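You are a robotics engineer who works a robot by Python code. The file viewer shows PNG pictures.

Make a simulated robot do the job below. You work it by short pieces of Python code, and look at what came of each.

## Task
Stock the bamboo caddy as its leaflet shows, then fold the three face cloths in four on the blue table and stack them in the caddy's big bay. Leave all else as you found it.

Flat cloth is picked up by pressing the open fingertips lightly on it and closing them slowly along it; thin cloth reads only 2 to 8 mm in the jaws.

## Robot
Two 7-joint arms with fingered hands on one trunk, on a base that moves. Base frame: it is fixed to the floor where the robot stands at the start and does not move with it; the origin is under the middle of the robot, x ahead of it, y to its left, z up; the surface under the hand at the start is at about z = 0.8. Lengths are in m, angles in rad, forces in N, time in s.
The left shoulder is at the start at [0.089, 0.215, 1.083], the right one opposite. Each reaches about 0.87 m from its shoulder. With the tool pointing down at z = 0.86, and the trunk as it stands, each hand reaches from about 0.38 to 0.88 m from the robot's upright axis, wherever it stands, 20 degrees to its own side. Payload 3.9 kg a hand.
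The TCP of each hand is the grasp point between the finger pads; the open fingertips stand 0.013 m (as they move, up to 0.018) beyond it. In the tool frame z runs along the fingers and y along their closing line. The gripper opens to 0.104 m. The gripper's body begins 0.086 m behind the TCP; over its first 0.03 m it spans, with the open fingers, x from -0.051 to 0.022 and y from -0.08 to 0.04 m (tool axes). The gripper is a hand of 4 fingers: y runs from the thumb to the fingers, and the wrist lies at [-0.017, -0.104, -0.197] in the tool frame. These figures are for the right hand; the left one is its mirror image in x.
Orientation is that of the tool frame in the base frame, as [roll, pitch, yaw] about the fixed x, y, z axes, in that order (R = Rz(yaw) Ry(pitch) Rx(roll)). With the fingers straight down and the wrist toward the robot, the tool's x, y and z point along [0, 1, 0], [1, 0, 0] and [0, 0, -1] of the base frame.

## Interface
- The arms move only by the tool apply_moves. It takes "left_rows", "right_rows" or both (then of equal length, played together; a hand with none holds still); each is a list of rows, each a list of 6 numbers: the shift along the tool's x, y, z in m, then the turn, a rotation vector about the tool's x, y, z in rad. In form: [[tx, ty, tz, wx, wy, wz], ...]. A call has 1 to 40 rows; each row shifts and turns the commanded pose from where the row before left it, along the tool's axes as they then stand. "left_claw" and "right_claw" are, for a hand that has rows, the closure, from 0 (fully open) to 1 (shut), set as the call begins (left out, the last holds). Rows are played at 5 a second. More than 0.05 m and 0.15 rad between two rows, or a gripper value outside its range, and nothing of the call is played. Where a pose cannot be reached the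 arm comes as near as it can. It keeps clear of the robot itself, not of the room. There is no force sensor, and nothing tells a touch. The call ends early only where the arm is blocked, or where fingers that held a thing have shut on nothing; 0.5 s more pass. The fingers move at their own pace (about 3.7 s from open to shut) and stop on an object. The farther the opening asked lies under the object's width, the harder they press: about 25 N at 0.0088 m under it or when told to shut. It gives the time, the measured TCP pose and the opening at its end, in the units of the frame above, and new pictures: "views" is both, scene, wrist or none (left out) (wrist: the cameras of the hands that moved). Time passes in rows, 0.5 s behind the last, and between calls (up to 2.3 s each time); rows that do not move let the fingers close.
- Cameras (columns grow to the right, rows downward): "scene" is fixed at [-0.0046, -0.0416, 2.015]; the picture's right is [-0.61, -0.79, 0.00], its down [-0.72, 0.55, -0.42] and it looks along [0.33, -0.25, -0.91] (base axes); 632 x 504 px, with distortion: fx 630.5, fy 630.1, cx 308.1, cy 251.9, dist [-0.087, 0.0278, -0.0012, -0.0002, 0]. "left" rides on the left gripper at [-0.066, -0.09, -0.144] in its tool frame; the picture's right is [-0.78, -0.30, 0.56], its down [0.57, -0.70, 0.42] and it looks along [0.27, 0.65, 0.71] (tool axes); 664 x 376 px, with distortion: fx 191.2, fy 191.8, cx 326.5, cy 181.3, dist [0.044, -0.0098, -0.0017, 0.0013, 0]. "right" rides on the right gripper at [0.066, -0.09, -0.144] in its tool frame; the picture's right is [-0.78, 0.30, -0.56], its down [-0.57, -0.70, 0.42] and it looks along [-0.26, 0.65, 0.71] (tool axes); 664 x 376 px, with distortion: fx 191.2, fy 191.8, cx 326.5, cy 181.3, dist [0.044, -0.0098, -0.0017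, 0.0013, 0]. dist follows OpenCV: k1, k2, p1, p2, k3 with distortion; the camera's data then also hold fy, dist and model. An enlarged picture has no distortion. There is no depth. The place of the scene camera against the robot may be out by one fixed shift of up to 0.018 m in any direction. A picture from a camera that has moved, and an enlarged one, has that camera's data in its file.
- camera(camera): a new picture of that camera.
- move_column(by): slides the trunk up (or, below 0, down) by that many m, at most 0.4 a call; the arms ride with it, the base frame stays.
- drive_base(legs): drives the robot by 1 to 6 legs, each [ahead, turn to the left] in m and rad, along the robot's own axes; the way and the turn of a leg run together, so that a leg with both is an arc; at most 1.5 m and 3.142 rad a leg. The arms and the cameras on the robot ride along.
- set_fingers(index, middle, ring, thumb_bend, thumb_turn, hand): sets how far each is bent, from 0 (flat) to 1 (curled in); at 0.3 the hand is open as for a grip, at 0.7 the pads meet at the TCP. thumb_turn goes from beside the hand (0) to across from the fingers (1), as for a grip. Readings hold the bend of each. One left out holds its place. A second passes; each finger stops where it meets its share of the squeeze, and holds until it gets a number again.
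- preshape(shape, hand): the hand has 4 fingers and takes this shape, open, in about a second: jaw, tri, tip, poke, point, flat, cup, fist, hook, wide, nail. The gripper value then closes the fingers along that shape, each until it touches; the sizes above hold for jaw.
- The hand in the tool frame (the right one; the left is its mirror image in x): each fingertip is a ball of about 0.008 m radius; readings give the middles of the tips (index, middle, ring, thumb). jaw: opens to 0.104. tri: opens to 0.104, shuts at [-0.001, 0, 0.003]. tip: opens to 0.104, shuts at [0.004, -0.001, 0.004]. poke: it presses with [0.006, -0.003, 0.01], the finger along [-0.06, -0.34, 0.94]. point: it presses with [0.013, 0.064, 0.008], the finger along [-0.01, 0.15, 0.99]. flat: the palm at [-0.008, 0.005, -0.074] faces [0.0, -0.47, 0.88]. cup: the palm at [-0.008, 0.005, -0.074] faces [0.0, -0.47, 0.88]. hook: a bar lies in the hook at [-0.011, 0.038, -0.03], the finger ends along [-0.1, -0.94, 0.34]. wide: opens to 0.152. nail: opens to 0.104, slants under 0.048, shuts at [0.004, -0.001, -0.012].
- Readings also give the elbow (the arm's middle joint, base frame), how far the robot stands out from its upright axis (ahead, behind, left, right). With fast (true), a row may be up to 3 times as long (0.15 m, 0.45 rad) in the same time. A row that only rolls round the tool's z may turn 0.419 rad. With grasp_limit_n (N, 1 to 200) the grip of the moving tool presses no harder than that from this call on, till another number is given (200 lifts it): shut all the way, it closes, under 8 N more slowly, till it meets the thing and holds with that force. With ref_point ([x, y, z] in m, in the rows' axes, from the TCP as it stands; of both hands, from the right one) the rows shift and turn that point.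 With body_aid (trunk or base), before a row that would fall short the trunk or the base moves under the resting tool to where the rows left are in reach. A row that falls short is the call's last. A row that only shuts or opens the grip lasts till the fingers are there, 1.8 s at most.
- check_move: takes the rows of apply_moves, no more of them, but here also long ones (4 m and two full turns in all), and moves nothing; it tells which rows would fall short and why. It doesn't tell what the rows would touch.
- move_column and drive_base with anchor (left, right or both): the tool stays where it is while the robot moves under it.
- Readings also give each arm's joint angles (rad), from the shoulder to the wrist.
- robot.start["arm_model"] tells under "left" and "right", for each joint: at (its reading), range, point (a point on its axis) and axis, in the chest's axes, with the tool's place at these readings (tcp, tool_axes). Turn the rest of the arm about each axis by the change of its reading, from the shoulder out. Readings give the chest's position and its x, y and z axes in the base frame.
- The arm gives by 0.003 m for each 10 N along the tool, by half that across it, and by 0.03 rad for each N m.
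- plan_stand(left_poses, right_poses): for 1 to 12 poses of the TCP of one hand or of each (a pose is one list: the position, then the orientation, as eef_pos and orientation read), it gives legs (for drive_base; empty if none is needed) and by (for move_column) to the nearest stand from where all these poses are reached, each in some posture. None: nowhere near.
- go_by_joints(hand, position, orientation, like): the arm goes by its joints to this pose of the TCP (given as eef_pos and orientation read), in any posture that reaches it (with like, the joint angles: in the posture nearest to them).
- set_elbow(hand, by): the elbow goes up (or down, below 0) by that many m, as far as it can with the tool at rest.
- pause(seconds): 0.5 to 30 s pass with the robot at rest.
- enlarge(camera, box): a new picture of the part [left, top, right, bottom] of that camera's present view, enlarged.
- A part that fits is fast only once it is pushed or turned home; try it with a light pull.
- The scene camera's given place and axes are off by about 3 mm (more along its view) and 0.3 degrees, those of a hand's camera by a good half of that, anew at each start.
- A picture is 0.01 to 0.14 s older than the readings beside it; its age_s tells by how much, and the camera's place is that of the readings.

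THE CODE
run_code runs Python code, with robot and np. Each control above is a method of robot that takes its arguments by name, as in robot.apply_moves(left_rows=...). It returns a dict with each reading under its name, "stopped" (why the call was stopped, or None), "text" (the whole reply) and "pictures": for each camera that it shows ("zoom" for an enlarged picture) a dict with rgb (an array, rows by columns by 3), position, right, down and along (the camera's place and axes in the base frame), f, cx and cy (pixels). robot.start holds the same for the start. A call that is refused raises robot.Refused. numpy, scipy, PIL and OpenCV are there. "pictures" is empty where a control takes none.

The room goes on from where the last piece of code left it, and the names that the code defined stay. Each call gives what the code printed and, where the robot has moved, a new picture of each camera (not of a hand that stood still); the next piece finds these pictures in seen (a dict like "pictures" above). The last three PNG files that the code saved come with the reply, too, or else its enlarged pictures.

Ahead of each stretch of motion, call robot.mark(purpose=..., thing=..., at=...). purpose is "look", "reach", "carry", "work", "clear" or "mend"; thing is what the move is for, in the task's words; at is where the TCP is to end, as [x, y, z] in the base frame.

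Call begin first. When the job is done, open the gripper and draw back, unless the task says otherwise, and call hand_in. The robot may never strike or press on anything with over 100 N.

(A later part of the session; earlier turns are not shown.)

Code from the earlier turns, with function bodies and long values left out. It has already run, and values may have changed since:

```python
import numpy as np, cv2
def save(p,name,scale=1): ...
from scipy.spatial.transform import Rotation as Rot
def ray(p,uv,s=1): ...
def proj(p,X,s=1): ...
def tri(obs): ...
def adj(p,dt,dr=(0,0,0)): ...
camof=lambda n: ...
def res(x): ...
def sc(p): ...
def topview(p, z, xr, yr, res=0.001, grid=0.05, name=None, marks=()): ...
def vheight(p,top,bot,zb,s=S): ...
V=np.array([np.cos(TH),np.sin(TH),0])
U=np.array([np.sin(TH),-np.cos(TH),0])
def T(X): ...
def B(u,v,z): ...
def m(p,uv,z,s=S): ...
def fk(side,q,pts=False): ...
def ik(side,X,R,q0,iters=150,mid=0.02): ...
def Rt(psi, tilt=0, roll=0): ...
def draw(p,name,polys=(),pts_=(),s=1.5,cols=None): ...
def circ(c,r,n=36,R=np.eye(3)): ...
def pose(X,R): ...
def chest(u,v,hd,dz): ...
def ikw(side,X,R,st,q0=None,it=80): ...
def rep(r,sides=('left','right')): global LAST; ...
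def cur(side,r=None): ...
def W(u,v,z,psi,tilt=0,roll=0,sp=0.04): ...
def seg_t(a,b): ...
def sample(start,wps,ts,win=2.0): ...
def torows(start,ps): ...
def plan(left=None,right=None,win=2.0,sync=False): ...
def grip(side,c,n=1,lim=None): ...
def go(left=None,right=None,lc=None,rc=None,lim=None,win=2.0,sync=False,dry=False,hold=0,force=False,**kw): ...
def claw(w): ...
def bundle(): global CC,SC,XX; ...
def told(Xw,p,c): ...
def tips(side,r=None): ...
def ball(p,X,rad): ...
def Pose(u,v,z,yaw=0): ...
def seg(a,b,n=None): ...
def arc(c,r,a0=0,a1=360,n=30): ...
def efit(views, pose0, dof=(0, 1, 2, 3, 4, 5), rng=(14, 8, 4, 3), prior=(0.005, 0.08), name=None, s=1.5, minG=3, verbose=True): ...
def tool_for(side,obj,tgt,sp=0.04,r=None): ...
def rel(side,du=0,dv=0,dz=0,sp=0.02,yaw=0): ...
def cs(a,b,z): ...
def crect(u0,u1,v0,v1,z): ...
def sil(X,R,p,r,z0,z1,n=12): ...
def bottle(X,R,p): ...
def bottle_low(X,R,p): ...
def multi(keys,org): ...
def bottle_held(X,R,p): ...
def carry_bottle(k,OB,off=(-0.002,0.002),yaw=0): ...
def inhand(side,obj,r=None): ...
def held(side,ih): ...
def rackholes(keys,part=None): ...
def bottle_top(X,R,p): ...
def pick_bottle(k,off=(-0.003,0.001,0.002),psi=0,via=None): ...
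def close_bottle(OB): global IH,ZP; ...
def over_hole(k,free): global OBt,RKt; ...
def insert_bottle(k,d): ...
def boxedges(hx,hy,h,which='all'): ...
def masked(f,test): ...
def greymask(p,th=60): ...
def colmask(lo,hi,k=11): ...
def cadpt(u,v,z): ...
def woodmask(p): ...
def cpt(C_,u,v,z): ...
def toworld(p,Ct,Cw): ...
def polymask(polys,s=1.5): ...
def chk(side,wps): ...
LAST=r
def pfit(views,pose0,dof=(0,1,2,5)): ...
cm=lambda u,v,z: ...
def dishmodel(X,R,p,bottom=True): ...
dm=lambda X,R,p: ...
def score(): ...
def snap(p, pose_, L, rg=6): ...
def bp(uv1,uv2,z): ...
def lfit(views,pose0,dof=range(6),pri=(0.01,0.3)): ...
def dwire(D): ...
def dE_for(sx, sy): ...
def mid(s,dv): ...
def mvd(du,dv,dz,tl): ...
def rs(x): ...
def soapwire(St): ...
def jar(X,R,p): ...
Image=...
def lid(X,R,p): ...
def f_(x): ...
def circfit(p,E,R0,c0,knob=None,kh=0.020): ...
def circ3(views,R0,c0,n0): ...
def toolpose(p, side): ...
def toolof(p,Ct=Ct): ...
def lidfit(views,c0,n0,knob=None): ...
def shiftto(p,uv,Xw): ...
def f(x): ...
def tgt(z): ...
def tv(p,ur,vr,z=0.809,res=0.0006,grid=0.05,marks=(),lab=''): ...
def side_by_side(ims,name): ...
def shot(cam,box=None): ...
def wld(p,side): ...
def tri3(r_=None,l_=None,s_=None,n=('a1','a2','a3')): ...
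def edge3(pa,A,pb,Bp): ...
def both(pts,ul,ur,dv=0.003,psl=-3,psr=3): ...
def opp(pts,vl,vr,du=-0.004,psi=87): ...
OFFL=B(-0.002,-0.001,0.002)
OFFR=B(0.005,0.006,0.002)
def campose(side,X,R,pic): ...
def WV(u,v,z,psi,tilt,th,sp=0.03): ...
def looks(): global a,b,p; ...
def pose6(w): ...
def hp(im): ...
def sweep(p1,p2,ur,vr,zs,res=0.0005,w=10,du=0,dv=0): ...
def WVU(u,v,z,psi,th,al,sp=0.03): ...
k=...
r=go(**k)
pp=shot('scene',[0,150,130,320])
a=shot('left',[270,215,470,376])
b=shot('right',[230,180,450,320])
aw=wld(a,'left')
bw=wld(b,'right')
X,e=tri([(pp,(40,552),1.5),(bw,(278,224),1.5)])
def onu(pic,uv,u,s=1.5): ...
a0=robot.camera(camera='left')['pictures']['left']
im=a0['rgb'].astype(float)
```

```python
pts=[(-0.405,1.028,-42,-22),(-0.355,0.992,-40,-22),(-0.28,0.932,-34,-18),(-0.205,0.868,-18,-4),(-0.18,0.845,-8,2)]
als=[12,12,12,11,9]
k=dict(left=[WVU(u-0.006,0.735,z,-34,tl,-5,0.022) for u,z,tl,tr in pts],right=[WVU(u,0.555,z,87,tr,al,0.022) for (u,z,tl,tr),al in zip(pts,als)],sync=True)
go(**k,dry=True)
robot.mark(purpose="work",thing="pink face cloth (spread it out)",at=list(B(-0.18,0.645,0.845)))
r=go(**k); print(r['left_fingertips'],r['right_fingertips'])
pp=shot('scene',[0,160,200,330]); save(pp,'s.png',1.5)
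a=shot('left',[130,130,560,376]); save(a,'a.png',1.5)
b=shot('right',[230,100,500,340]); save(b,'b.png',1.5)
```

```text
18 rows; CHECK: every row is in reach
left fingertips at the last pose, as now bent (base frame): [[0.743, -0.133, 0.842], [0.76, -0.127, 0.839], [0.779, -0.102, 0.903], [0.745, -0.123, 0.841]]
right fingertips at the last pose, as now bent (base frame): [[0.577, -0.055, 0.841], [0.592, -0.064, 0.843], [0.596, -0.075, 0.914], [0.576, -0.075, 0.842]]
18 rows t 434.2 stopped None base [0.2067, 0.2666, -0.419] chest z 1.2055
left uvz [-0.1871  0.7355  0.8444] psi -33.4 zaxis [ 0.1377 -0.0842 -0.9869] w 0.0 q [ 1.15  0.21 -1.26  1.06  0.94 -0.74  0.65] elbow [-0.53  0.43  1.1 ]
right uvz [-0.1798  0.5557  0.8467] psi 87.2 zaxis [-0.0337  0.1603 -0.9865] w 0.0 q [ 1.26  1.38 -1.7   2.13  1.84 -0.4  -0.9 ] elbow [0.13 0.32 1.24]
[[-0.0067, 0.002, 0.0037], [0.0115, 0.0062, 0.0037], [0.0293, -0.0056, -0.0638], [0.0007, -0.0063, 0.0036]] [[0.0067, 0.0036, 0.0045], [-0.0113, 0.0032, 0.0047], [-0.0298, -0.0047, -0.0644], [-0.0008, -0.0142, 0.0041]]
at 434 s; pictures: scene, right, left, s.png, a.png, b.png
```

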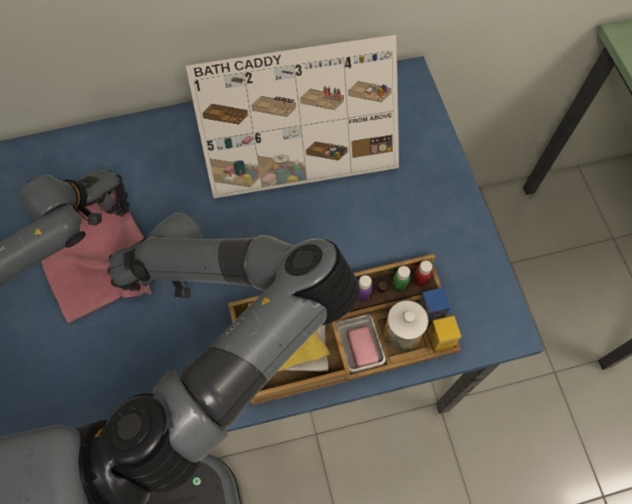

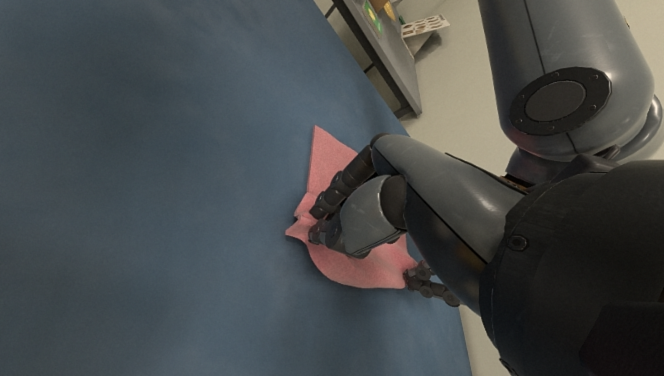

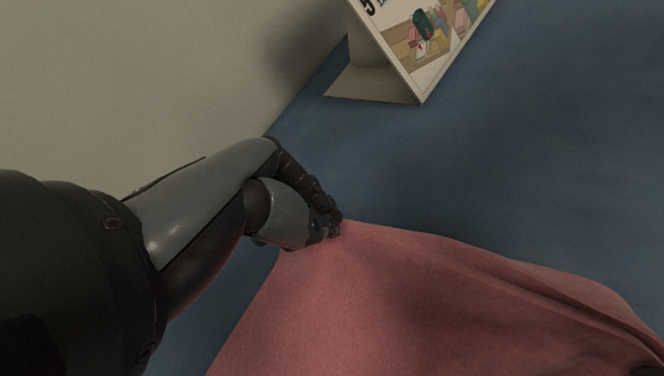

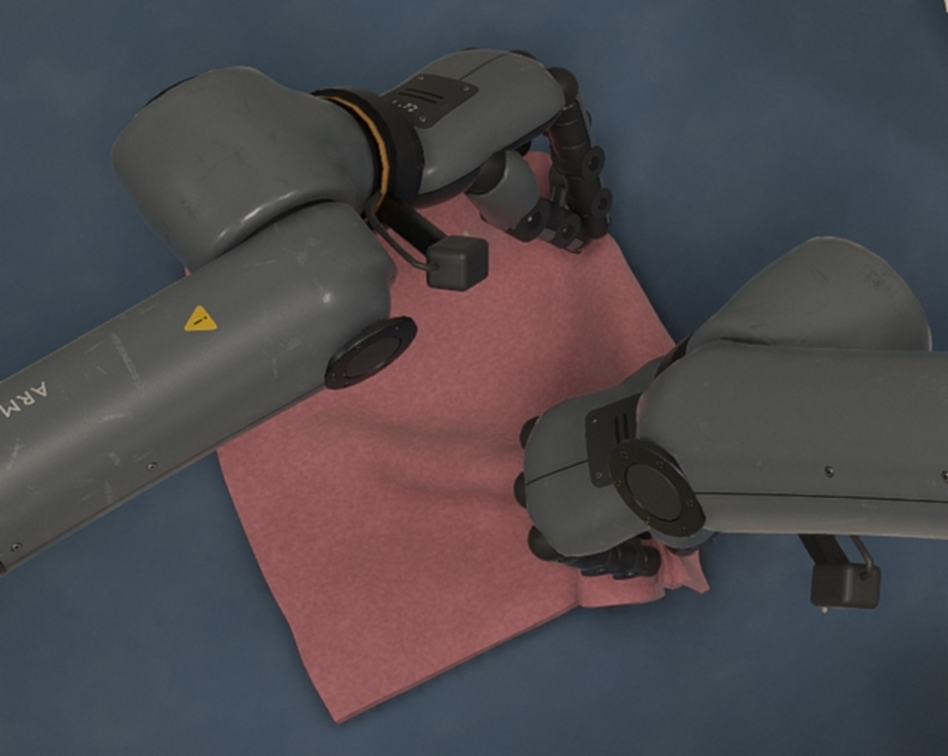

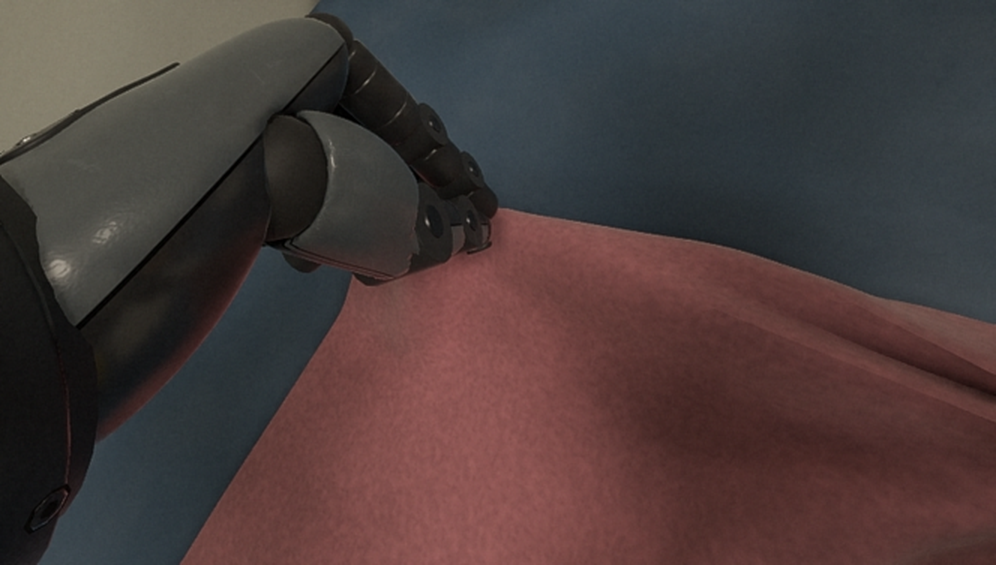

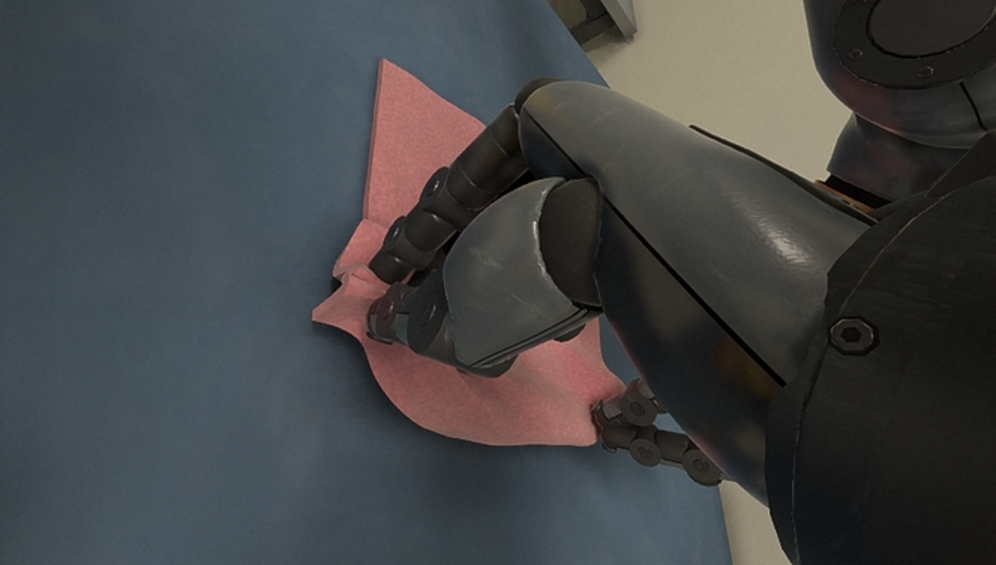

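```python
tv(pp,(-0.46,-0.08),(0.46,0.84),z=0.809,res=0.0005,grid=0.02,lab='scene')[0].save('s.png')
```

```text
at 434 s; pictures: s.png
```

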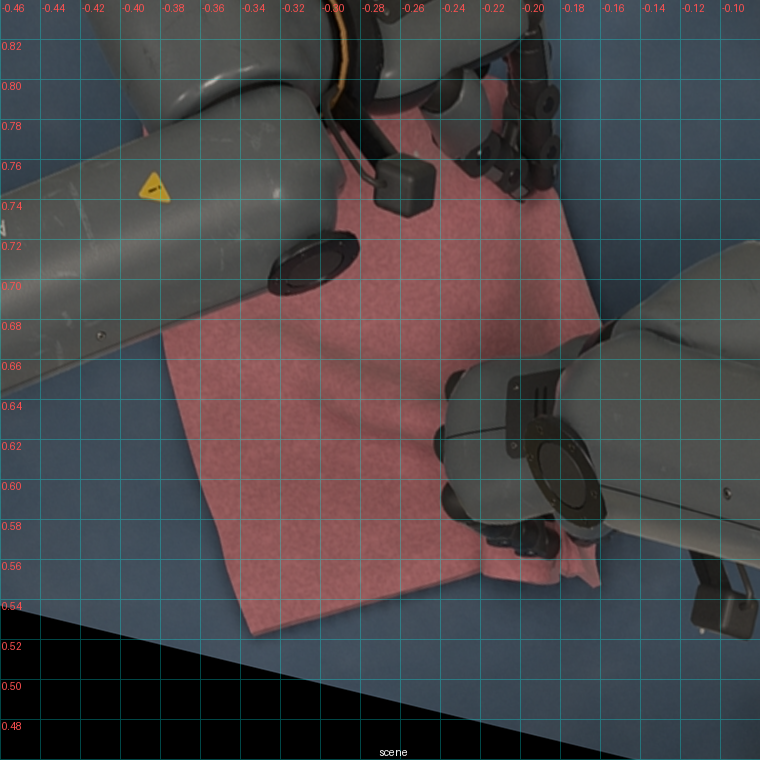

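```python
r=go(left=[WVU(-0.176,0.741,0.822,-30,-2,-2,0.008)],right=[WVU(-0.150,0.562,0.821,93,1,3,0.012)],sync=True)
robot.mark(purpose="clear",thing="pink face cloth",at=list(B(-0.24,0.66,0.90)))
r=robot.apply_moves(left_rows=[[0.]*6]*7,right_rows=[[0.]*6]*7,left_claw=claw(0.05),right_claw=claw(0.05)); rep(r)
k=dict(left=[WVU(-0.178,0.741,0.855,-30,-2,-2,0.014),W(-0.25,0.70,0.90,-12,1),W(-0.345,0.65,0.90,9,1)],right=[WVU(-0.149,0.562,0.855,93,1,3,0.014),W(-0.13,0.60,0.90,60,1),W(-0.125,0.685,0.90,15,1)],sync=True)
robot.mark(purpose="reach",thing="pink face cloth (middle of its side edges)",at=list(B(-0.24,0.67,0.8135)))
r=go(**k)
pp=shot('scene',[0,150,220,335]); 
a=shot('left',[200,100,664,376]); b=shot('right',[0,100,464,376])
ims=[tv(q,(-0.44,-0.04),(0.48,0.88),z=0.809,res=0.0008,grid=0.05,lab=l)[0] for q,l in ((wld(a,'left'),'left'),(pp,'scene'),(wld(b,'right'),'right'))]
side_by_side(ims,'c.png'); save(pp,'s.png',1.5)
```

```text
6 rows t 435.8 stopped None base [0.2067, 0.2666, -0.419] chest z 1.2055
left uvz [-0.1752  0.7406  0.8226] psi -30.3 zaxis [ 0.038  -0.038  -0.9986] w 0.0 q [ 1.18  0.08 -1.33  0.89  0.83 -0.76  0.74] elbow [-0.49  0.43  1.1 ]
right uvz [-0.1498  0.562   0.821 ] psi 93.0 zaxis [-0.0185  0.0551 -0.9983] w 0.0 q [ 1.16  1.3  -1.57  1.91  2.12 -0.65 -1.23] elbow [0.12 0.34 1.21]
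t 438.1 stopped None base [0.2067, 0.2666, -0.419] chest z 1.2055
left uvz [-0.1756  0.7409  0.822 ] psi -30.3 zaxis [ 0.0377 -0.0365 -0.9986] w 0.0492 q [ 1.18  0.08 -1.33  0.89  0.83 -0.76  0.74] elbow [-0.5   0.43  1.1 ]
right uvz [-0.1493  0.5618  0.8206] psi 92.9 zaxis [-0.0162  0.0532 -0.9985] w 0.0504 q [ 1.16  1.31 -1.57  1.91  2.12 -0.65 -1.23] elbow [0.12 0.34 1.21]
15 rows t 441.8 stopped None base [0.2067, 0.2666, -0.419] chest z 1.2064
left uvz [-0.3442  0.6502  0.8999] psi 9.2 zaxis [-0.0028  0.0174 -0.9998] w 0.0494 q [ 0.93  0.62 -1.22  1.87  0.41 -1.52  1.56] elbow [-0.66  0.4   1.08]
right uvz [-0.1253  0.6857  0.8994] psi 15.3 zaxis [-0.0022  0.0156 -0.9999] w 0.0504 q [ 1.23  1.33 -1.65  1.97  0.74 -0.63  1.14] elbow [0.12 0.34 1.23]
at 442 s; pictures: scene, right, left, c.png, s.png
```

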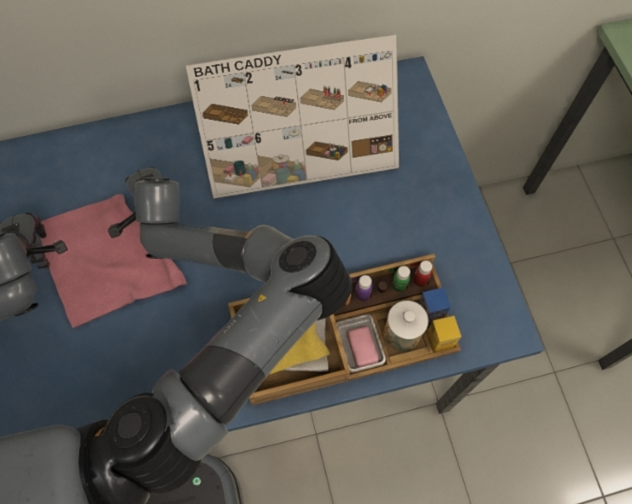

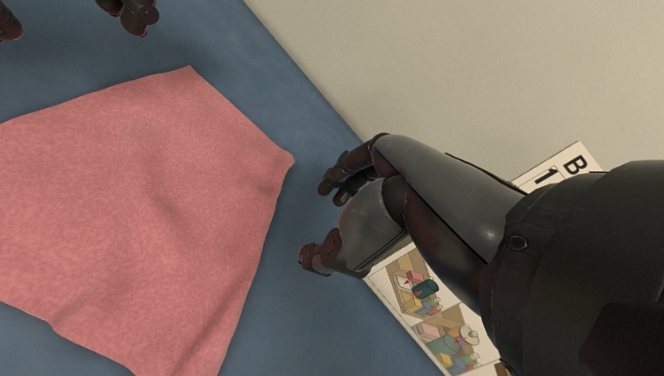

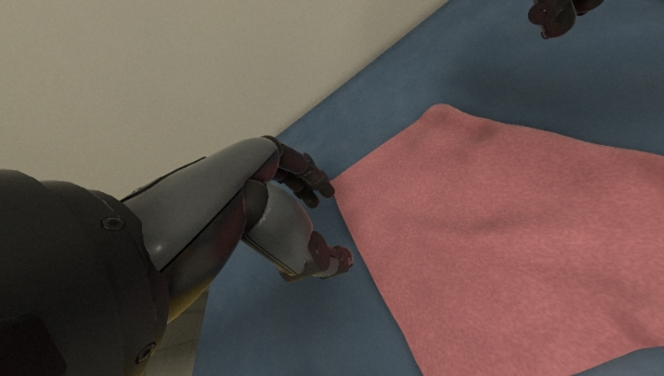

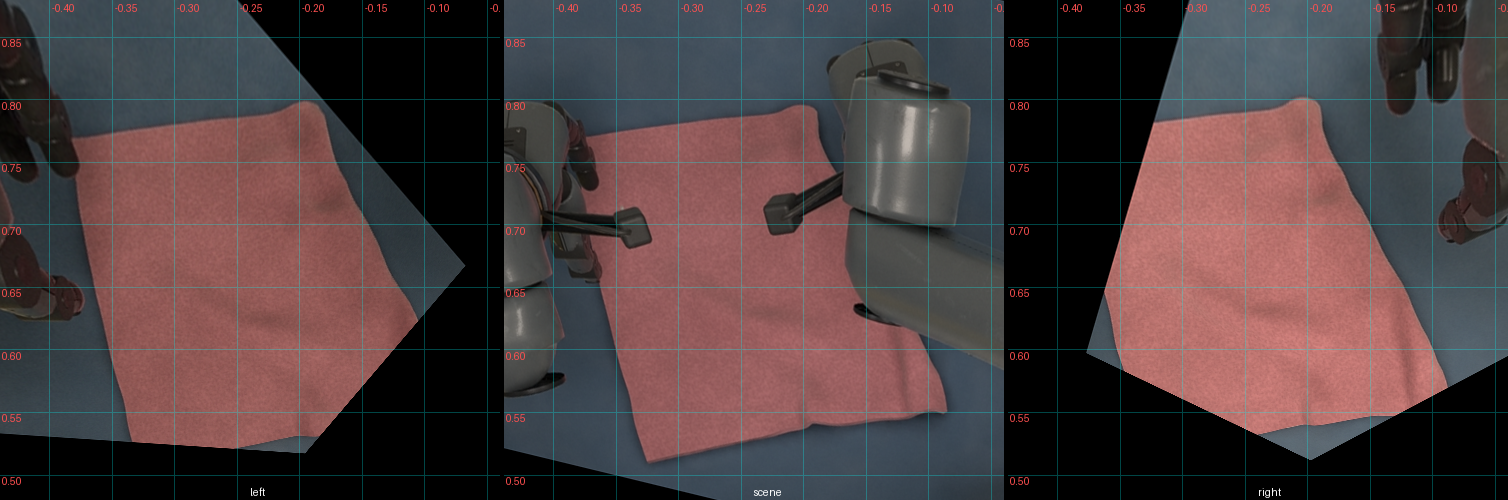

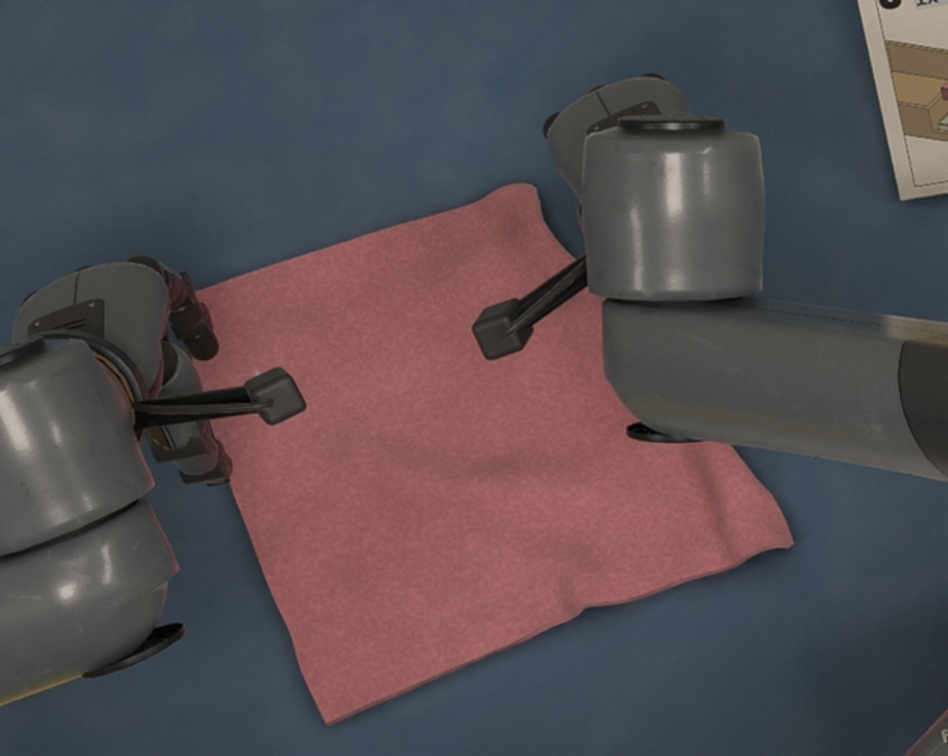

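```python
a=shot('left',[370,85,590,260]); b=shot('right',[120,90,320,300]); aw=wld(a,'left'); bw=wld(b,'right')
save(a,'a.png',1.5); save(b,'b.png',1.5)
def align(p1,p2,u0,v0,z=0.809,h=0.02):
    A=hp(tv(p1,(u0-h,u0+h),(v0-h,v0+h),z=z,res=0.0003,grid=0)[1]); Bq=hp(tv(p2,(u0-h-0.012,u0+h+0.012),(v0-h-0.012,v0+h+0.012),z=z,res=0.0003,grid=0)[1])
    R_=cv2.matchTemplate(Bq,A,cv2.TM_CCOEFF_NORMED); i,j=np.unravel_index(R_.argmax(),R_.shape); return R_.max(),(j-40)*0.0003,-(i-40)*0.0003
for u0,v0 in ((-0.29,0.75),(-0.27,0.70),(-0.23,0.68)): print(align(aw,bw,u0,v0))
s_,du,dv=align(aw,bw,-0.27,0.70)
Hh,Sc=sweep(aw,bw,(-0.31,-0.11),(0.61,0.81),np.arange(0.80,0.845,0.001),du=du,dv=dv,w=8)
print('      '+' '.join('%5.2f'%(-0.31+0.01*j) for j in range(1,19)))
for i in range(1,19): print('%.2f  '%(0.81-0.01*i)+' '.join(('%5.0f'%((Hh[i*20,j*20]-0.805)*1000) if Sc[i*20,j*20]>0.5 else '    .') for j in range(1,19)))
```

```text
(np.float32(0.8275355), np.float64(-0.0014999999999999998), np.float64(0.0050999999999999995))
(np.float32(0.87519234), np.float64(-0.0012), np.float64(0.005999999999999999))
(np.float32(0.7741369), np.float64(-0.0014999999999999998), np.float64(0.006599999999999999))
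      -0.30 -0.29 -0.28 -0.27 -0.26 -0.25 -0.24 -0.23 -0.22 -0.21 -0.20 -0.19 -0.18 -0.17 -0.16 -0.15 -0.14 -0.13
0.80     -5     .    -3     .     .     .     .     1     3     4     .     .     .     .     .     .     .    -5
0.79      .     .     .     .    10     .     .     .     0     6     .    21     .     .     .     .    -5    -5
0.78     16     .     .     .    21    21     .     .     .    10    30    19    19     .     .     .     .     .
0.77      .     .     .     .    31    32    32     .     .     .    23    21    21     .     .     .     .     .
0.76      6     6     6     6    39    39     .     .     .     .    22    23    23    22     .     .     .     .
0.75      4     5     .     5     6     7     .     .     .     .    22    23    23    22     .     .     .     .
0.74      4     4     5     5     6     7    11     .    17    17    18    22    20    19     .     .     .     .
0.73      4     4     5     5     5     6     8    13    16    16    17    20    18    17    17     .     .     .
0.72      4     4     4     4     5     5     6     9    14    16    15    15    17    17    17    15     .     .
0.71      4     4     4     4     4     5     5     6    10    14    16    15    16    17    17    17     .     .
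0.70      3     4     4     4     4     4     5     6     7    12    16    19    20    19    17    16    16     .
0.69      3     3     4     4     4     4     5     5     6     7    13    17    21    21    17    17    17     .
0.68      3     3     3     3     3     4     4     4     5     6     7     .    16     .    19    17    17    16
0.67      4     3     3     3     3     4     4     4     5     5     5     8     .    17    18    17    16    15
0.66      7     5     4     3     3     3     4     4     5     5     5     .     .    13    18    17    14    13
0.65      8     8     6     5     4     3     4     4     .     .     .     .     .     .     .     .    14    12
0.64      6     9    10     8     6     5     .     .     .     .     .     .     .     .     .     .     .    14
0.63      2     .    11    11     .     .     .     5     .     .     .     .     .     .     .     .     .     .
at 442 s; pictures: a.png, b.png
```

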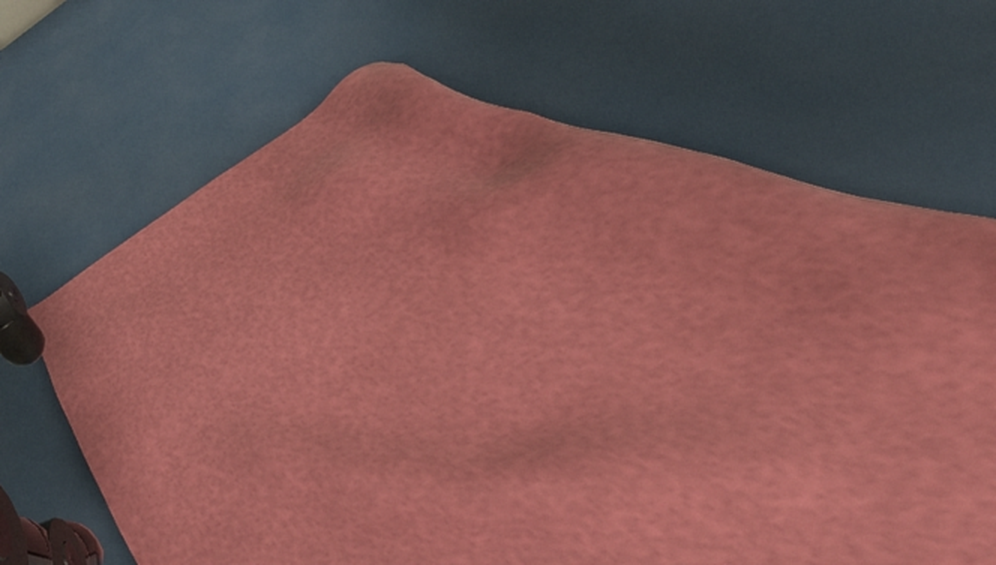

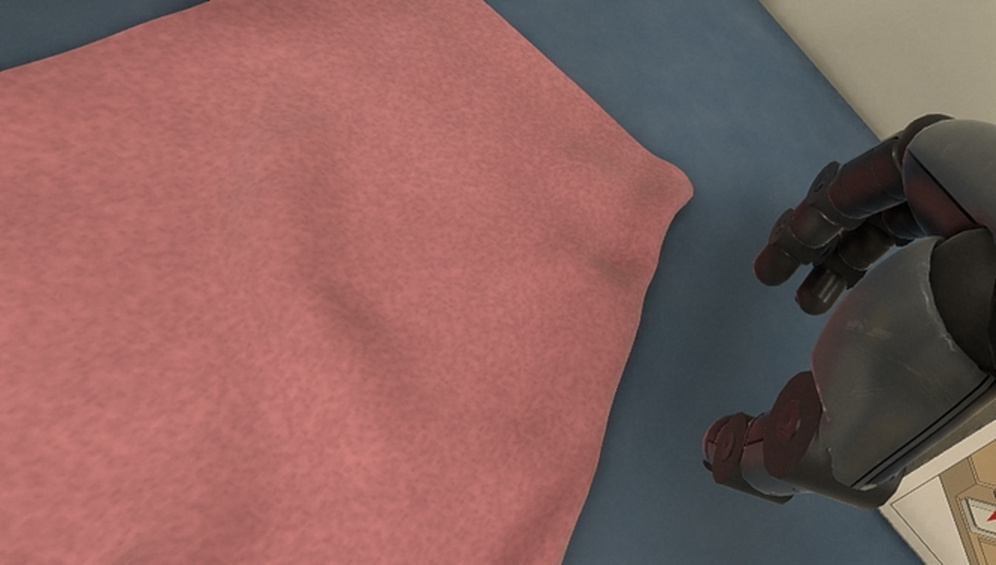

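```python
a=shot('left',[385,92,496,180]); b=shot('right',[205,110,316,200]); aw=wld(a,'left'); bw=wld(b,'right')
pq=shot('scene',[72,185,150,247])
def prn(Hh,Sc,u0,v1,res,n=14,m_=10,st=0.005,thr=0.45):
    k=int(round(st/res))
    print('       '+' '.join('%4.0f'%((u0+st*j)*1000) for j in range(1,n)))
    for i in range(1,m_): print('%.3f  '%(v1-st*i)+' '.join(('%4.0f'%((Hh[i*k,j*k]-0.805)*1000) if Sc[i*k,j*k]>thr else '   .') for j in range(1,n)))
for nm,p2 in (('left-right',bw),('left-scene',pq)):
    s_,du,dv=align(aw,p2,-0.275,0.755,h=0.013); print(nm,s_,du,dv)
    Hh,Sc=sweep(aw,p2,(-0.275,-0.175),(0.725,0.805),np.arange(0.80,0.84,0.001),du=du,dv=dv,w=7); prn(Hh,Sc,-0.275,0.805,0.0005,20,16)
s_,du,dv=align(pq,bw,-0.275,0.755,h=0.013); print('scene-right',s_,du,dv)
Hh,Sc=sweep(pq,bw,(-0.275,-0.175),(0.725,0.805),np.arange(0.80,0.84,0.001),du=du,dv=dv,w=7); prn(Hh,Sc,-0.275,0.805,0.0005,20,16)
pp=shot('scene',[30,185,200,335])
tv(pp,(-0.41,-0.06),(0.48,0.83),z=0.809,res=0.0004,grid=0.02,lab='scene')[0].save('s.png')
```

```text
left-right 0.86358035 -0.0014999999999999998 0.0050999999999999995
       -270 -265 -260 -255 -250 -245 -240 -235 -230 -225 -220 -215 -210 -205 -200 -195 -190 -185 -180
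0.800    -3   -3   -2   -3   -3   -3   -2   -2   -1    2    5    7    9    9   13   13    .    .    .
0.795     1    2    2    3    3    3    4    4    4    3    8   10   11   10   17   17   15   13    .
0.790     5    7    7    7    8    9   10    7    6    4    8   10   11   10   21   20   18   16   14
0.785     8   11   12   12   13   13   13   13    8    5    7   10   11   12   23   20   17   17   16
0.780     6   15   16   17   18   18   17   17    8    8    9   11   12   15   18   17   17   17   18
0.775     6   19   20   21   22   23   24   24    9   10   11   13   14   17   20   18   18   19   19
0.770     5   25   24   26   28    7   28   29   10   10   11   13   15   18   21   20   20   20   20
0.765     5   25   27   30   32   34   34   34   10   11   12   13   14   19   21   22   21   21   21
0.760     5    5   34   34   34   34   34   34   11   11   12   13   14   19   20   22   22   22   22
0.755     4    5    5   34   34   34   34   34   12   12   13   14   16   19   21   23   22   22   22
0.750     4    4    5    5    6    9   10   12   13   14   15   15   16   18   21   23   22   22   21
0.745     4    4    5    5    6    8   11   13   14   15   16   16   16   17   21   23   22   20   19
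0.740     4    4    4    5    6    8   12   13   14   15   16   16   16   17   18   21   21   19   18
0.735     4    4    4    5    5    7    9   13   14   15   15   16   16   16   17   19   20   19   17
0.730     4    3    3    4    4    5    7    9   11   13   14   15   15   15   15   18   18   19   17
left-scene 0.88287556 -0.0012 0.0014999999999999998
       -270 -265 -260 -255 -250 -245 -240 -235 -230 -225 -220 -215 -210 -205 -200 -195 -190 -185 -180
0.800     3    3    3    3    .    8    4    6    5    5    6    7   11   14   14   14   13   14   15
0.795     5    5    5    5    5    6    7    7    8    8    9   11   16   17   17   16   15   13    .
0.790     7    7    7    7    7    7    8    8    9   10   11   14   17   17   17   16   15   14   14
0.785     7    7    7    7    7    8    8    8    9   10   11   13   17   17   17   15   14   14   15
0.780     7    7    7    7    7    7    8    8    9    9   11   12   16   17   17   15   15   16   16
0.775     7    7    7    7    7    7    8    8    9   10   11   13   16   18   18   17   17   17   18
0.770     5    5    5    6    6    7    8    9    9   10   11   12   14   18   20   19   18   18   19
0.765     5    5    5    5    6    7    8    9    9   10   11   12   14   18   20   21   20   20   20
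0.760     4    5    5    5    6    7    8    9   10   11   12   12   14   19   20   22   20   20   20
0.755     4    4    4    5    6    7    9   10   12   12   13   13   15   18   20   22   21   20   20
0.750     3    4    4    4    6    8   10   12   13   14   14   14   15   17   20   22   21   20   19
0.745     3    3    4    5    6    8   11   13   14   14   15   15   15   16   19   22   20   18   17
0.740     3    3    4    4    5    7   10   13   14   15   15   15   15   16   17   21   20   17   16
0.735     2    3    3    4    4    6    9   10   13   14   15   15   15   15   16   17   19   19    .
0.730     2    2    3    3    4    5    7    8   10   13   14   15   14   14   14   16   18    .    .
scene-right 0.9278264 -0.0006 0.0036
       -270 -265 -260 -255 -250 -245 -240 -235 -230 -225 -220 -215 -210 -205 -200 -195 -190 -185 -180
0.800     2    2    2    2    2    3    3    5    5    6    8   10   12   13   13   12   10    9   20
0.795     4    5    4    4    5    5    5    6    7    8   10   12   14   14   14   13   11   10   23
0.790     5    5    5    5    5    5    6    6    7    8    9   12   13   14   14   12   11   10    8
0.785     5    5    5    5    5    5    6    6    6    7    9   11   13   14   14   11   10   10   10
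0.780     5    5    5    5    5    5    6    6    6    7    8   10   12   14   15   12   11   11   12
0.775     5    5    5    5    5    6    6    7    7    8    9   11   13   16   17   14   13   13   13
0.770     5    5    5    5    6    6    7    8    8    9   10   11   14   16   18   17   14   14   14
0.765     4    4    5    5    6    6    7    8    9    9   10   11   13   17   19   19   16   15   16
0.760     4    5    5    5    6    7    8    9   10   10   11   12   14   17   20   19   17   16   16
0.755     4    4    5    5    6    8    9   11   12   12   13   13   15   17   20   21   17   16   15
0.750     4    4    4    5    7    9   11   12   13   13   14   15   16   18   20   21   18   15   14
0.745     4    4    5    5    6    9   11   13   14   15   15   16   16   17   20   22   18   14   13
0.740     4    4    4    5    6    8   11   13   15   15   16   16   15   17   17   19   20   17   15
0.735     4    4    4    4    5    7    9   12   13   16   16   16   17   17   17   18   21   22   21
0.730     4    4    4    4    5    6    7    7   11   14   16   17   17   15   17   20   23   25    .
at 442 s; pictures: s.png
```

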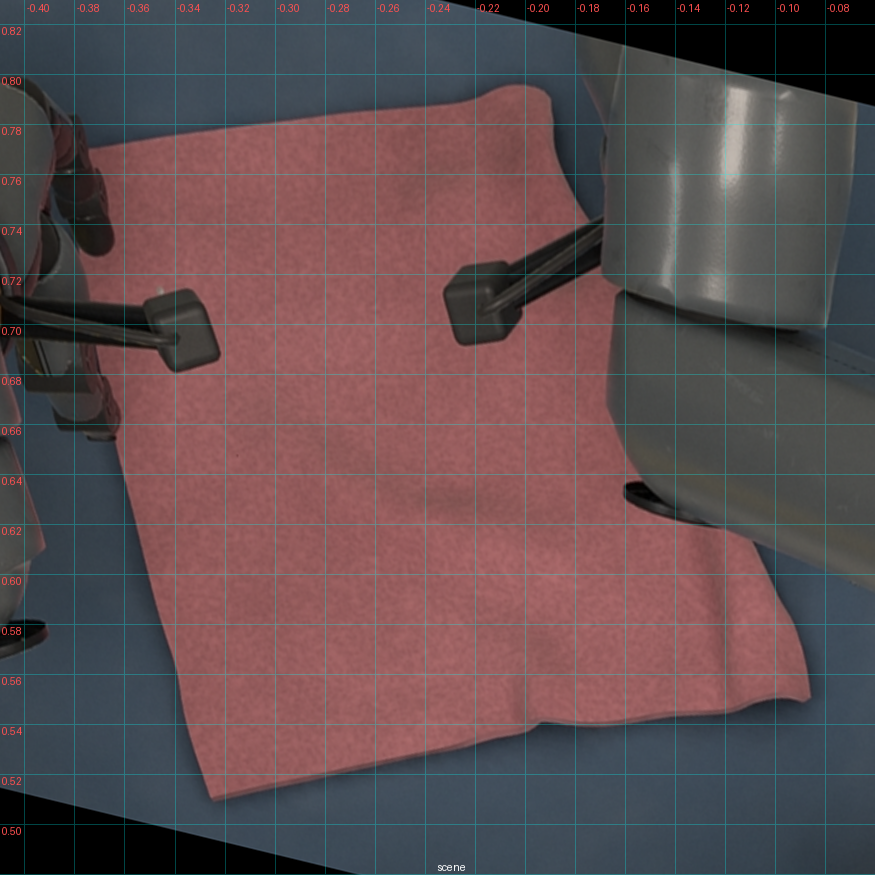

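```python
def pair(cu,cv,z,ang,tilt,half=0.107,sp=0.025,dl=-4,dr=1):
    # ang: heading of the closing line; the hands stand to both sides of it
    e=np.array([np.cos(np.radians(ang)),np.sin(np.radians(ang))])
    return W(cu-half*e[0],cv-half*e[1],z,ang+dl,tilt,sp=sp),W(cu+half*e[0],cv+half*e[1],z,ang+dr,tilt,sp=sp)
seq=[(-0.2295,0.661,0.87,-79,1),(-0.2295,0.661,0.8135,-79,1),(-0.205,0.665,0.90,-79,0),(-0.20,0.645,0.955,-68,-5),(-0.235,0.56,0.96,-35,-20),(-0.28,0.49,0.953,0,-35),(-0.28,0.52,0.934,0,-35),(-0.28,0.555,0.916,0,-35),(-0.28,0.612,0.875,0,-32),(-0.28,0.66,0.831,0,-22)]
Ls=[pair(*s)[0] for s in seq]; Rs=[pair(*s)[1] for s in seq]
print(T(Ls[1][0]),T(Rs[1][0]))
c=robot.check_move(left_rows=torows(cur('left'),[(w[0],w[1]) for w in Ls]),right_rows=torows(cur('right'),[(w[0],w[1]) for w in Rs])); print(c['text'])
ST=(-0.333,0.085,0,0)
for sd,ws in (('left',Ls),('right',Rs)):
    q=LAST[sd+'_joint angles']
    for w in ws:
        q,e,Ps=ikw(sd,w[0],w[1],ST,q); print(sd,T(w[0]),np.round(q,2),np.round(e,4))
```

```text
[-0.2499  0.766   0.8135] [-0.2091  0.556   0.8135]
left hand would fall short: row 2, 3 (row 2: the arm is stretched; short by 0.054 m and 0.017 rad; another posture of the arm reaches the last pose; with body_aid the robot looks for a place from which the rows are in reach)
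left fingertips at the last pose, as now bent (base frame): [[0.781, 0.064, 0.816], [0.791, 0.083, 0.816], [0.787, 0.107, 0.885], [0.732, 0.102, 0.842]]
right fingertips at the last pose, as now bent (base frame): [[0.704, -0.11, 0.815], [0.696, -0.129, 0.815], [0.675, -0.141, 0.884], [0.644, -0.095, 0.841]]
left [-0.2499  0.766   0.87  ] [ 1.43  0.29 -0.92  0.85  1.66 -1.22 -0.73] 0.0
left [-0.2499  0.766   0.8135] [ 1.34  0.23 -0.89  0.8   1.59 -1.18 -0.79] 0.0
left [-0.2254  0.77    0.9   ] [ 1.54  0.16 -0.83  0.63  1.6  -1.29 -0.77] 0.0
left [-0.2401  0.7442  0.955 ] [ 1.54  0.37 -0.95  1.05  1.57 -1.31 -0.31] 0.0
left [-0.3226  0.6214  0.96  ] [ 1.64  0.84 -1.23  1.81  1.62 -1.39  0.65] 0.0
left [-0.387  0.49   0.953] [ 1.78  1.16 -1.35  2.23  1.93 -1.48  1.35] 0.0
left [-0.387  0.52   0.934] [ 1.77  1.11 -1.42  2.14  1.88 -1.44  1.3 ] 0.0
left [-0.387  0.555  0.916] [ 1.73  1.05 -1.45  2.01  1.83 -1.43  1.23] 0.0
left [-0.387  0.612  0.875] [ 1.63  0.94 -1.47  1.84  1.68 -1.38  1.15] 0.0
left [-0.387  0.66   0.831] [ 1.51  0.9  -1.47  1.8   1.4  -1.26  1.19] 0.0
right [-0.2091  0.556   0.87  ] [ 2.07  0.88 -1.93  2.2   1.73 -1.63  2.9 ] 0.0
right [-0.2091  0.556   0.8135] [ 1.95  0.81 -1.97  2.17  1.61 -1.57  2.97] 0.0
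right [-0.1846  0.56    0.9   ] [ 2.15  0.99 -1.96  2.23  1.75 -1.62  2.81] 0.0
right [-0.1599  0.5458  0.955 ] [ 2.14  1.28 -1.81  2.37  1.7  -1.68  2.53] 0.0
right [-0.1474  0.4986  0.96  ] [ 1.88  1.66 -1.5   2.49  1.73 -1.52  1.82] 0.0236
right [-0.173  0.49   0.953] [ 1.77  1.51 -1.41  2.33  1.95 -1.48  1.15] 0.0
right [-0.173  0.52   0.934] [ 1.69  1.43 -1.41  2.24  1.88 -1.46  1.12] 0.0
right [-0.173  0.555  0.916] [ 1.64  1.34 -1.43  2.12  1.82 -1.45  1.08] 0.0
right [-0.173  0.612  0.875] [ 1.54  1.22 -1.44  1.95  1.67 -1.38  1.02] 0.0
right [-0.173  0.66   0.831] [ 1.4   1.16 -1.42  1.9   1.4  -1.24  1.06] 0.0
at 442 s; pictures: scene
```

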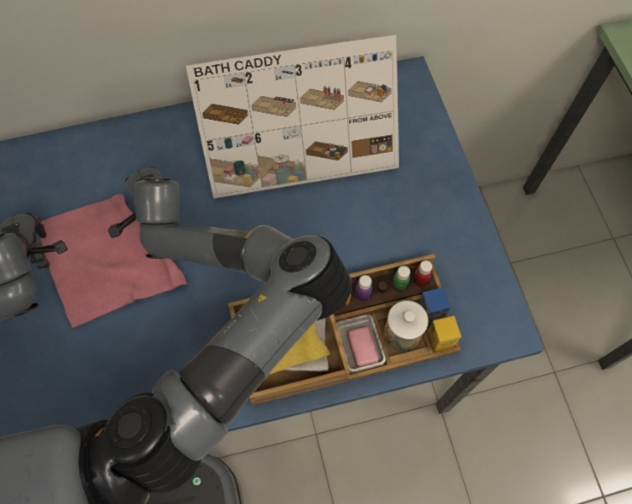

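```python
for ro in (0,4,-4,8):
    k=dict(left=[W(-0.30,0.72,0.90,-45,1),W(-0.25,0.764,0.86,-82,1,ro,sp=0.03),W(-0.249,0.7655,0.8135,-82,1,ro,sp=0.01)],right=[W(-0.16,0.60,0.90,-35,1),W(-0.209,0.556,0.86,-78,1,sp=0.03),W(-0.210,0.556,0.8135,-78,1,sp=0.01)],sync=True)
    print(ro,T(k['left'][-1][1][:,2])); go(**k,dry=True)
```

```text
0 [ 0.0173  0.0024 -0.9998]
20 rows; CHECK: left hand would fall short: row 15, 16, 17, 18, 19 (row 15: the arm is stretched; short by 0.006 m and 0.017 rad; the last pose is in reach with the trunk moved by -0.1 m; with body_aid the robot looks for a place from which the rows are in reach)
left fingertips at the last pose, as now bent (base frame): [[0.782, -0.111, 0.81], [0.802, -0.117, 0.81], [0.831, -0.083, 0.867], [0.81, -0.049, 0.81]]
right fingertips at the last pose, as now bent (base frame): [[0.596, -0.066, 0.81], [0.576, -0.062, 0.81], [0.566, -0.018, 0.868], [0.6, 0.001, 0.81]]
4 [ 0.0075  0.0715 -0.9974]
20 rows; CHECK: left hand would fall short: row 18, 19 (row 18: the arm is stretched; short by 0.008 m and 0.0 rad; the last pose is in reach with the trunk moved by -0.05 m; with body_aid the robot looks for a place from which the rows are in reach)
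left fingertips at the last pose, as now bent (base frame): [[0.782, -0.111, 0.809], [0.802, -0.117, 0.811], [0.828, -0.082, 0.87], [0.81, -0.049, 0.81]]
right fingertips at the last pose, as now bent (base frame): [[0.596, -0.066, 0.81], [0.576, -0.062, 0.81], [0.566, -0.018, 0.868], [0.6, 0.001, 0.81]]
-4 [ 0.0269 -0.0667 -0.9974]
20 rows; CHECK: left hand would fall short: row 14, 15, 16, 17, 18, 19 (row 14: the arm is stretched; short by 0.005 m and 0.035 rad; the last pose is in reach with the trunk moved by -0.15 m; with body_aid the robot looks for a place from which the rows are in reach)
left fingertips at the last pose, as now bent (base frame): [[0.781, -0.111, 0.811], [0.801, -0.117, 0.81], [0.835, -0.084, 0.866], [0.809, -0.049, 0.81]]
right fingertips at the last pose, as now bent (base frame): [[0.596, -0.066, 0.81], [0.576, -0.062, 0.81], [0.566, -0.018, 0.868], [0.6, 0.001, 0.81]]
8 [-0.0023  0.1402 -0.9901]
20 rows; CHECK: every row is in reach
left fingertips at the last pose, as now bent (base frame): [[0.782, -0.111, 0.809], [0.802, -0.117, 0.812], [0.824, -0.08, 0.871], [0.81, -0.049, 0.81]]
right fingertips at the last pose, as now bent (base frame): [[0.596, -0.066, 0.81], [0.576, -0.062, 0.81], [0.566, -0.018, 0.868], [0.6, 0.001, 0.81]]
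at 442 s; pictures: scene
```

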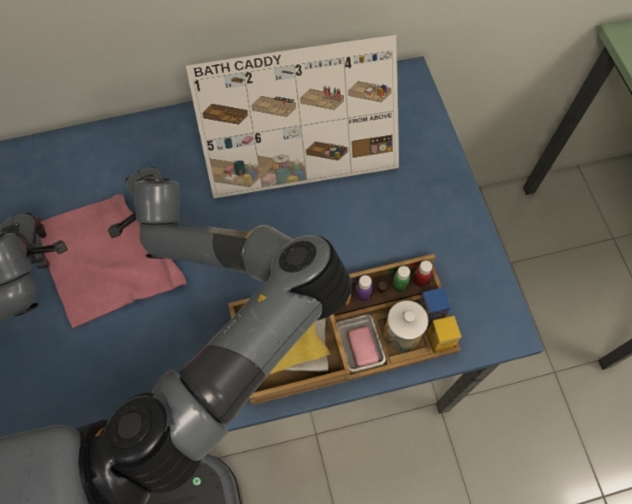

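```python
def pair(cu,cv,z,ang,tilt,ro=0,half=0.107,sp=0.025,dl=-3,dr=1):
    e=np.array([np.cos(np.radians(ang)),np.sin(np.radians(ang))])
    return W(cu-half*e[0],cv-half*e[1],z,ang+dl,tilt,ro,sp=sp),W(cu+half*e[0],cv+half*e[1],z,ang+dr,tilt,0,sp=sp)
seq=[(-0.2295,0.661,0.86,-79,1,8),(-0.2295,0.661,0.8135,-79,1,8),(-0.22,0.655,0.87,-79,1,8),(-0.208,0.645,0.93,-78,0,8),(-0.21,0.63,0.96,-68,-6,6),(-0.24,0.59,0.96,-38,-22,2),(-0.28,0.50,0.955,0,-35),(-0.28,0.525,0.934,0,-35),(-0.28,0.56,0.916,0,-35),(-0.28,0.617,0.875,0,-32),(-0.28,0.665,0.831,0,-22)]
Ls=[W(-0.30,0.72,0.90,-45,1)]+[pair(*s)[0] for s in seq]; Rs=[W(-0.16,0.60,0.90,-35,1)]+[pair(*s)[1] for s in seq]
c=robot.check_move(left_rows=torows(cur('left'),[(w[0],w[1]) for w in Ls]),right_rows=torows(cur('right'),[(w[0],w[1]) for w in Rs])); print(c['text'])
if 'every row' in c['text']:
    robot.mark(purpose="reach",thing="pink face cloth (middles of near and far edges)",at=list(B(-0.2295,0.661,0.8135)))
    r=go(left=[Ls[0],W(-0.249,0.764,0.85,-82,1,8,sp=0.03)],right=[Rs[0],W(-0.209,0.556,0.85,-78,1,sp=0.03)],sync=True,lc=claw(0.044),rc=claw(0.047))
    a=shot('left',[230,130,520,376]); b=shot('right',[130,130,440,376]); aw=wld(a,'left'); bw=wld(b,'right')
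    for sd,pw in (('left',aw),('right',bw)):
        X=T(cur(sd)[0]); tp=[T(x)+T(OFFL if sd=='left' else OFFR) for x in tips(sd)]; print(sd,np.round(tp,4))
    print(align(pp,aw,-0.27,0.72,h=0.012),align(pp,bw,-0.235,0.60,h=0.012))
    ims=[tv(aw,(-0.33,-0.15),(0.66,0.82),z=0.809,res=0.0003,grid=0.02,lab='left')[0],tv(bw,(-0.30,-0.12),(0.50,0.66),z=0.809,res=0.0003,grid=0.02,lab='right')[0]]
    side_by_side(ims,'c.png')
```

```text
every row is in reach
left fingertips at the last pose, as now bent (base frame): [[0.786, 0.063, 0.816], [0.796, 0.081, 0.816], [0.791, 0.105, 0.884], [0.736, 0.099, 0.841]]
right fingertips at the last pose, as now bent (base frame): [[0.709, -0.112, 0.815], [0.701, -0.131, 0.815], [0.679, -0.143, 0.884], [0.648, -0.097, 0.841]]
15 rows t 445.3 stopped None base [0.2067, 0.2666, -0.419] chest z 1.2061
left uvz [-0.2491  0.7635  0.8508] psi -82.0 zaxis [-0.0035  0.1414 -0.9899] w 0.0438 q [ 1.24  0.24 -1.18  0.84  1.63 -0.83 -0.84] elbow [-0.53  0.44  1.13]
right uvz [-0.2097  0.5551  0.8503] psi -78.0 zaxis [ 0.0148  0.0052 -0.9999] w 0.0472 q [ 1.06  0.74 -1.46  2.    0.94 -2.    2.86] elbow [0.02 0.41 1.12]
left [[-0.2194  0.7583  0.8478]
 [-0.2226  0.7781  0.8506]
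 [-0.2616  0.7832  0.9102]
 [-0.2825  0.7592  0.8501]]
right [[-0.177   0.5771  0.8489]
 [-0.1718  0.5564  0.8481]
 [-0.2053  0.5302  0.9062]
 [-0.2364  0.5542  0.8484]]
(np.float32(0.88677186), np.float64(-0.0003), np.float64(0.0009)) (np.float32(0.4543865), np.float64(-0.0006), np.float64(0.0050999999999999995))
at 445 s; pictures: scene, right, left, c.png
```

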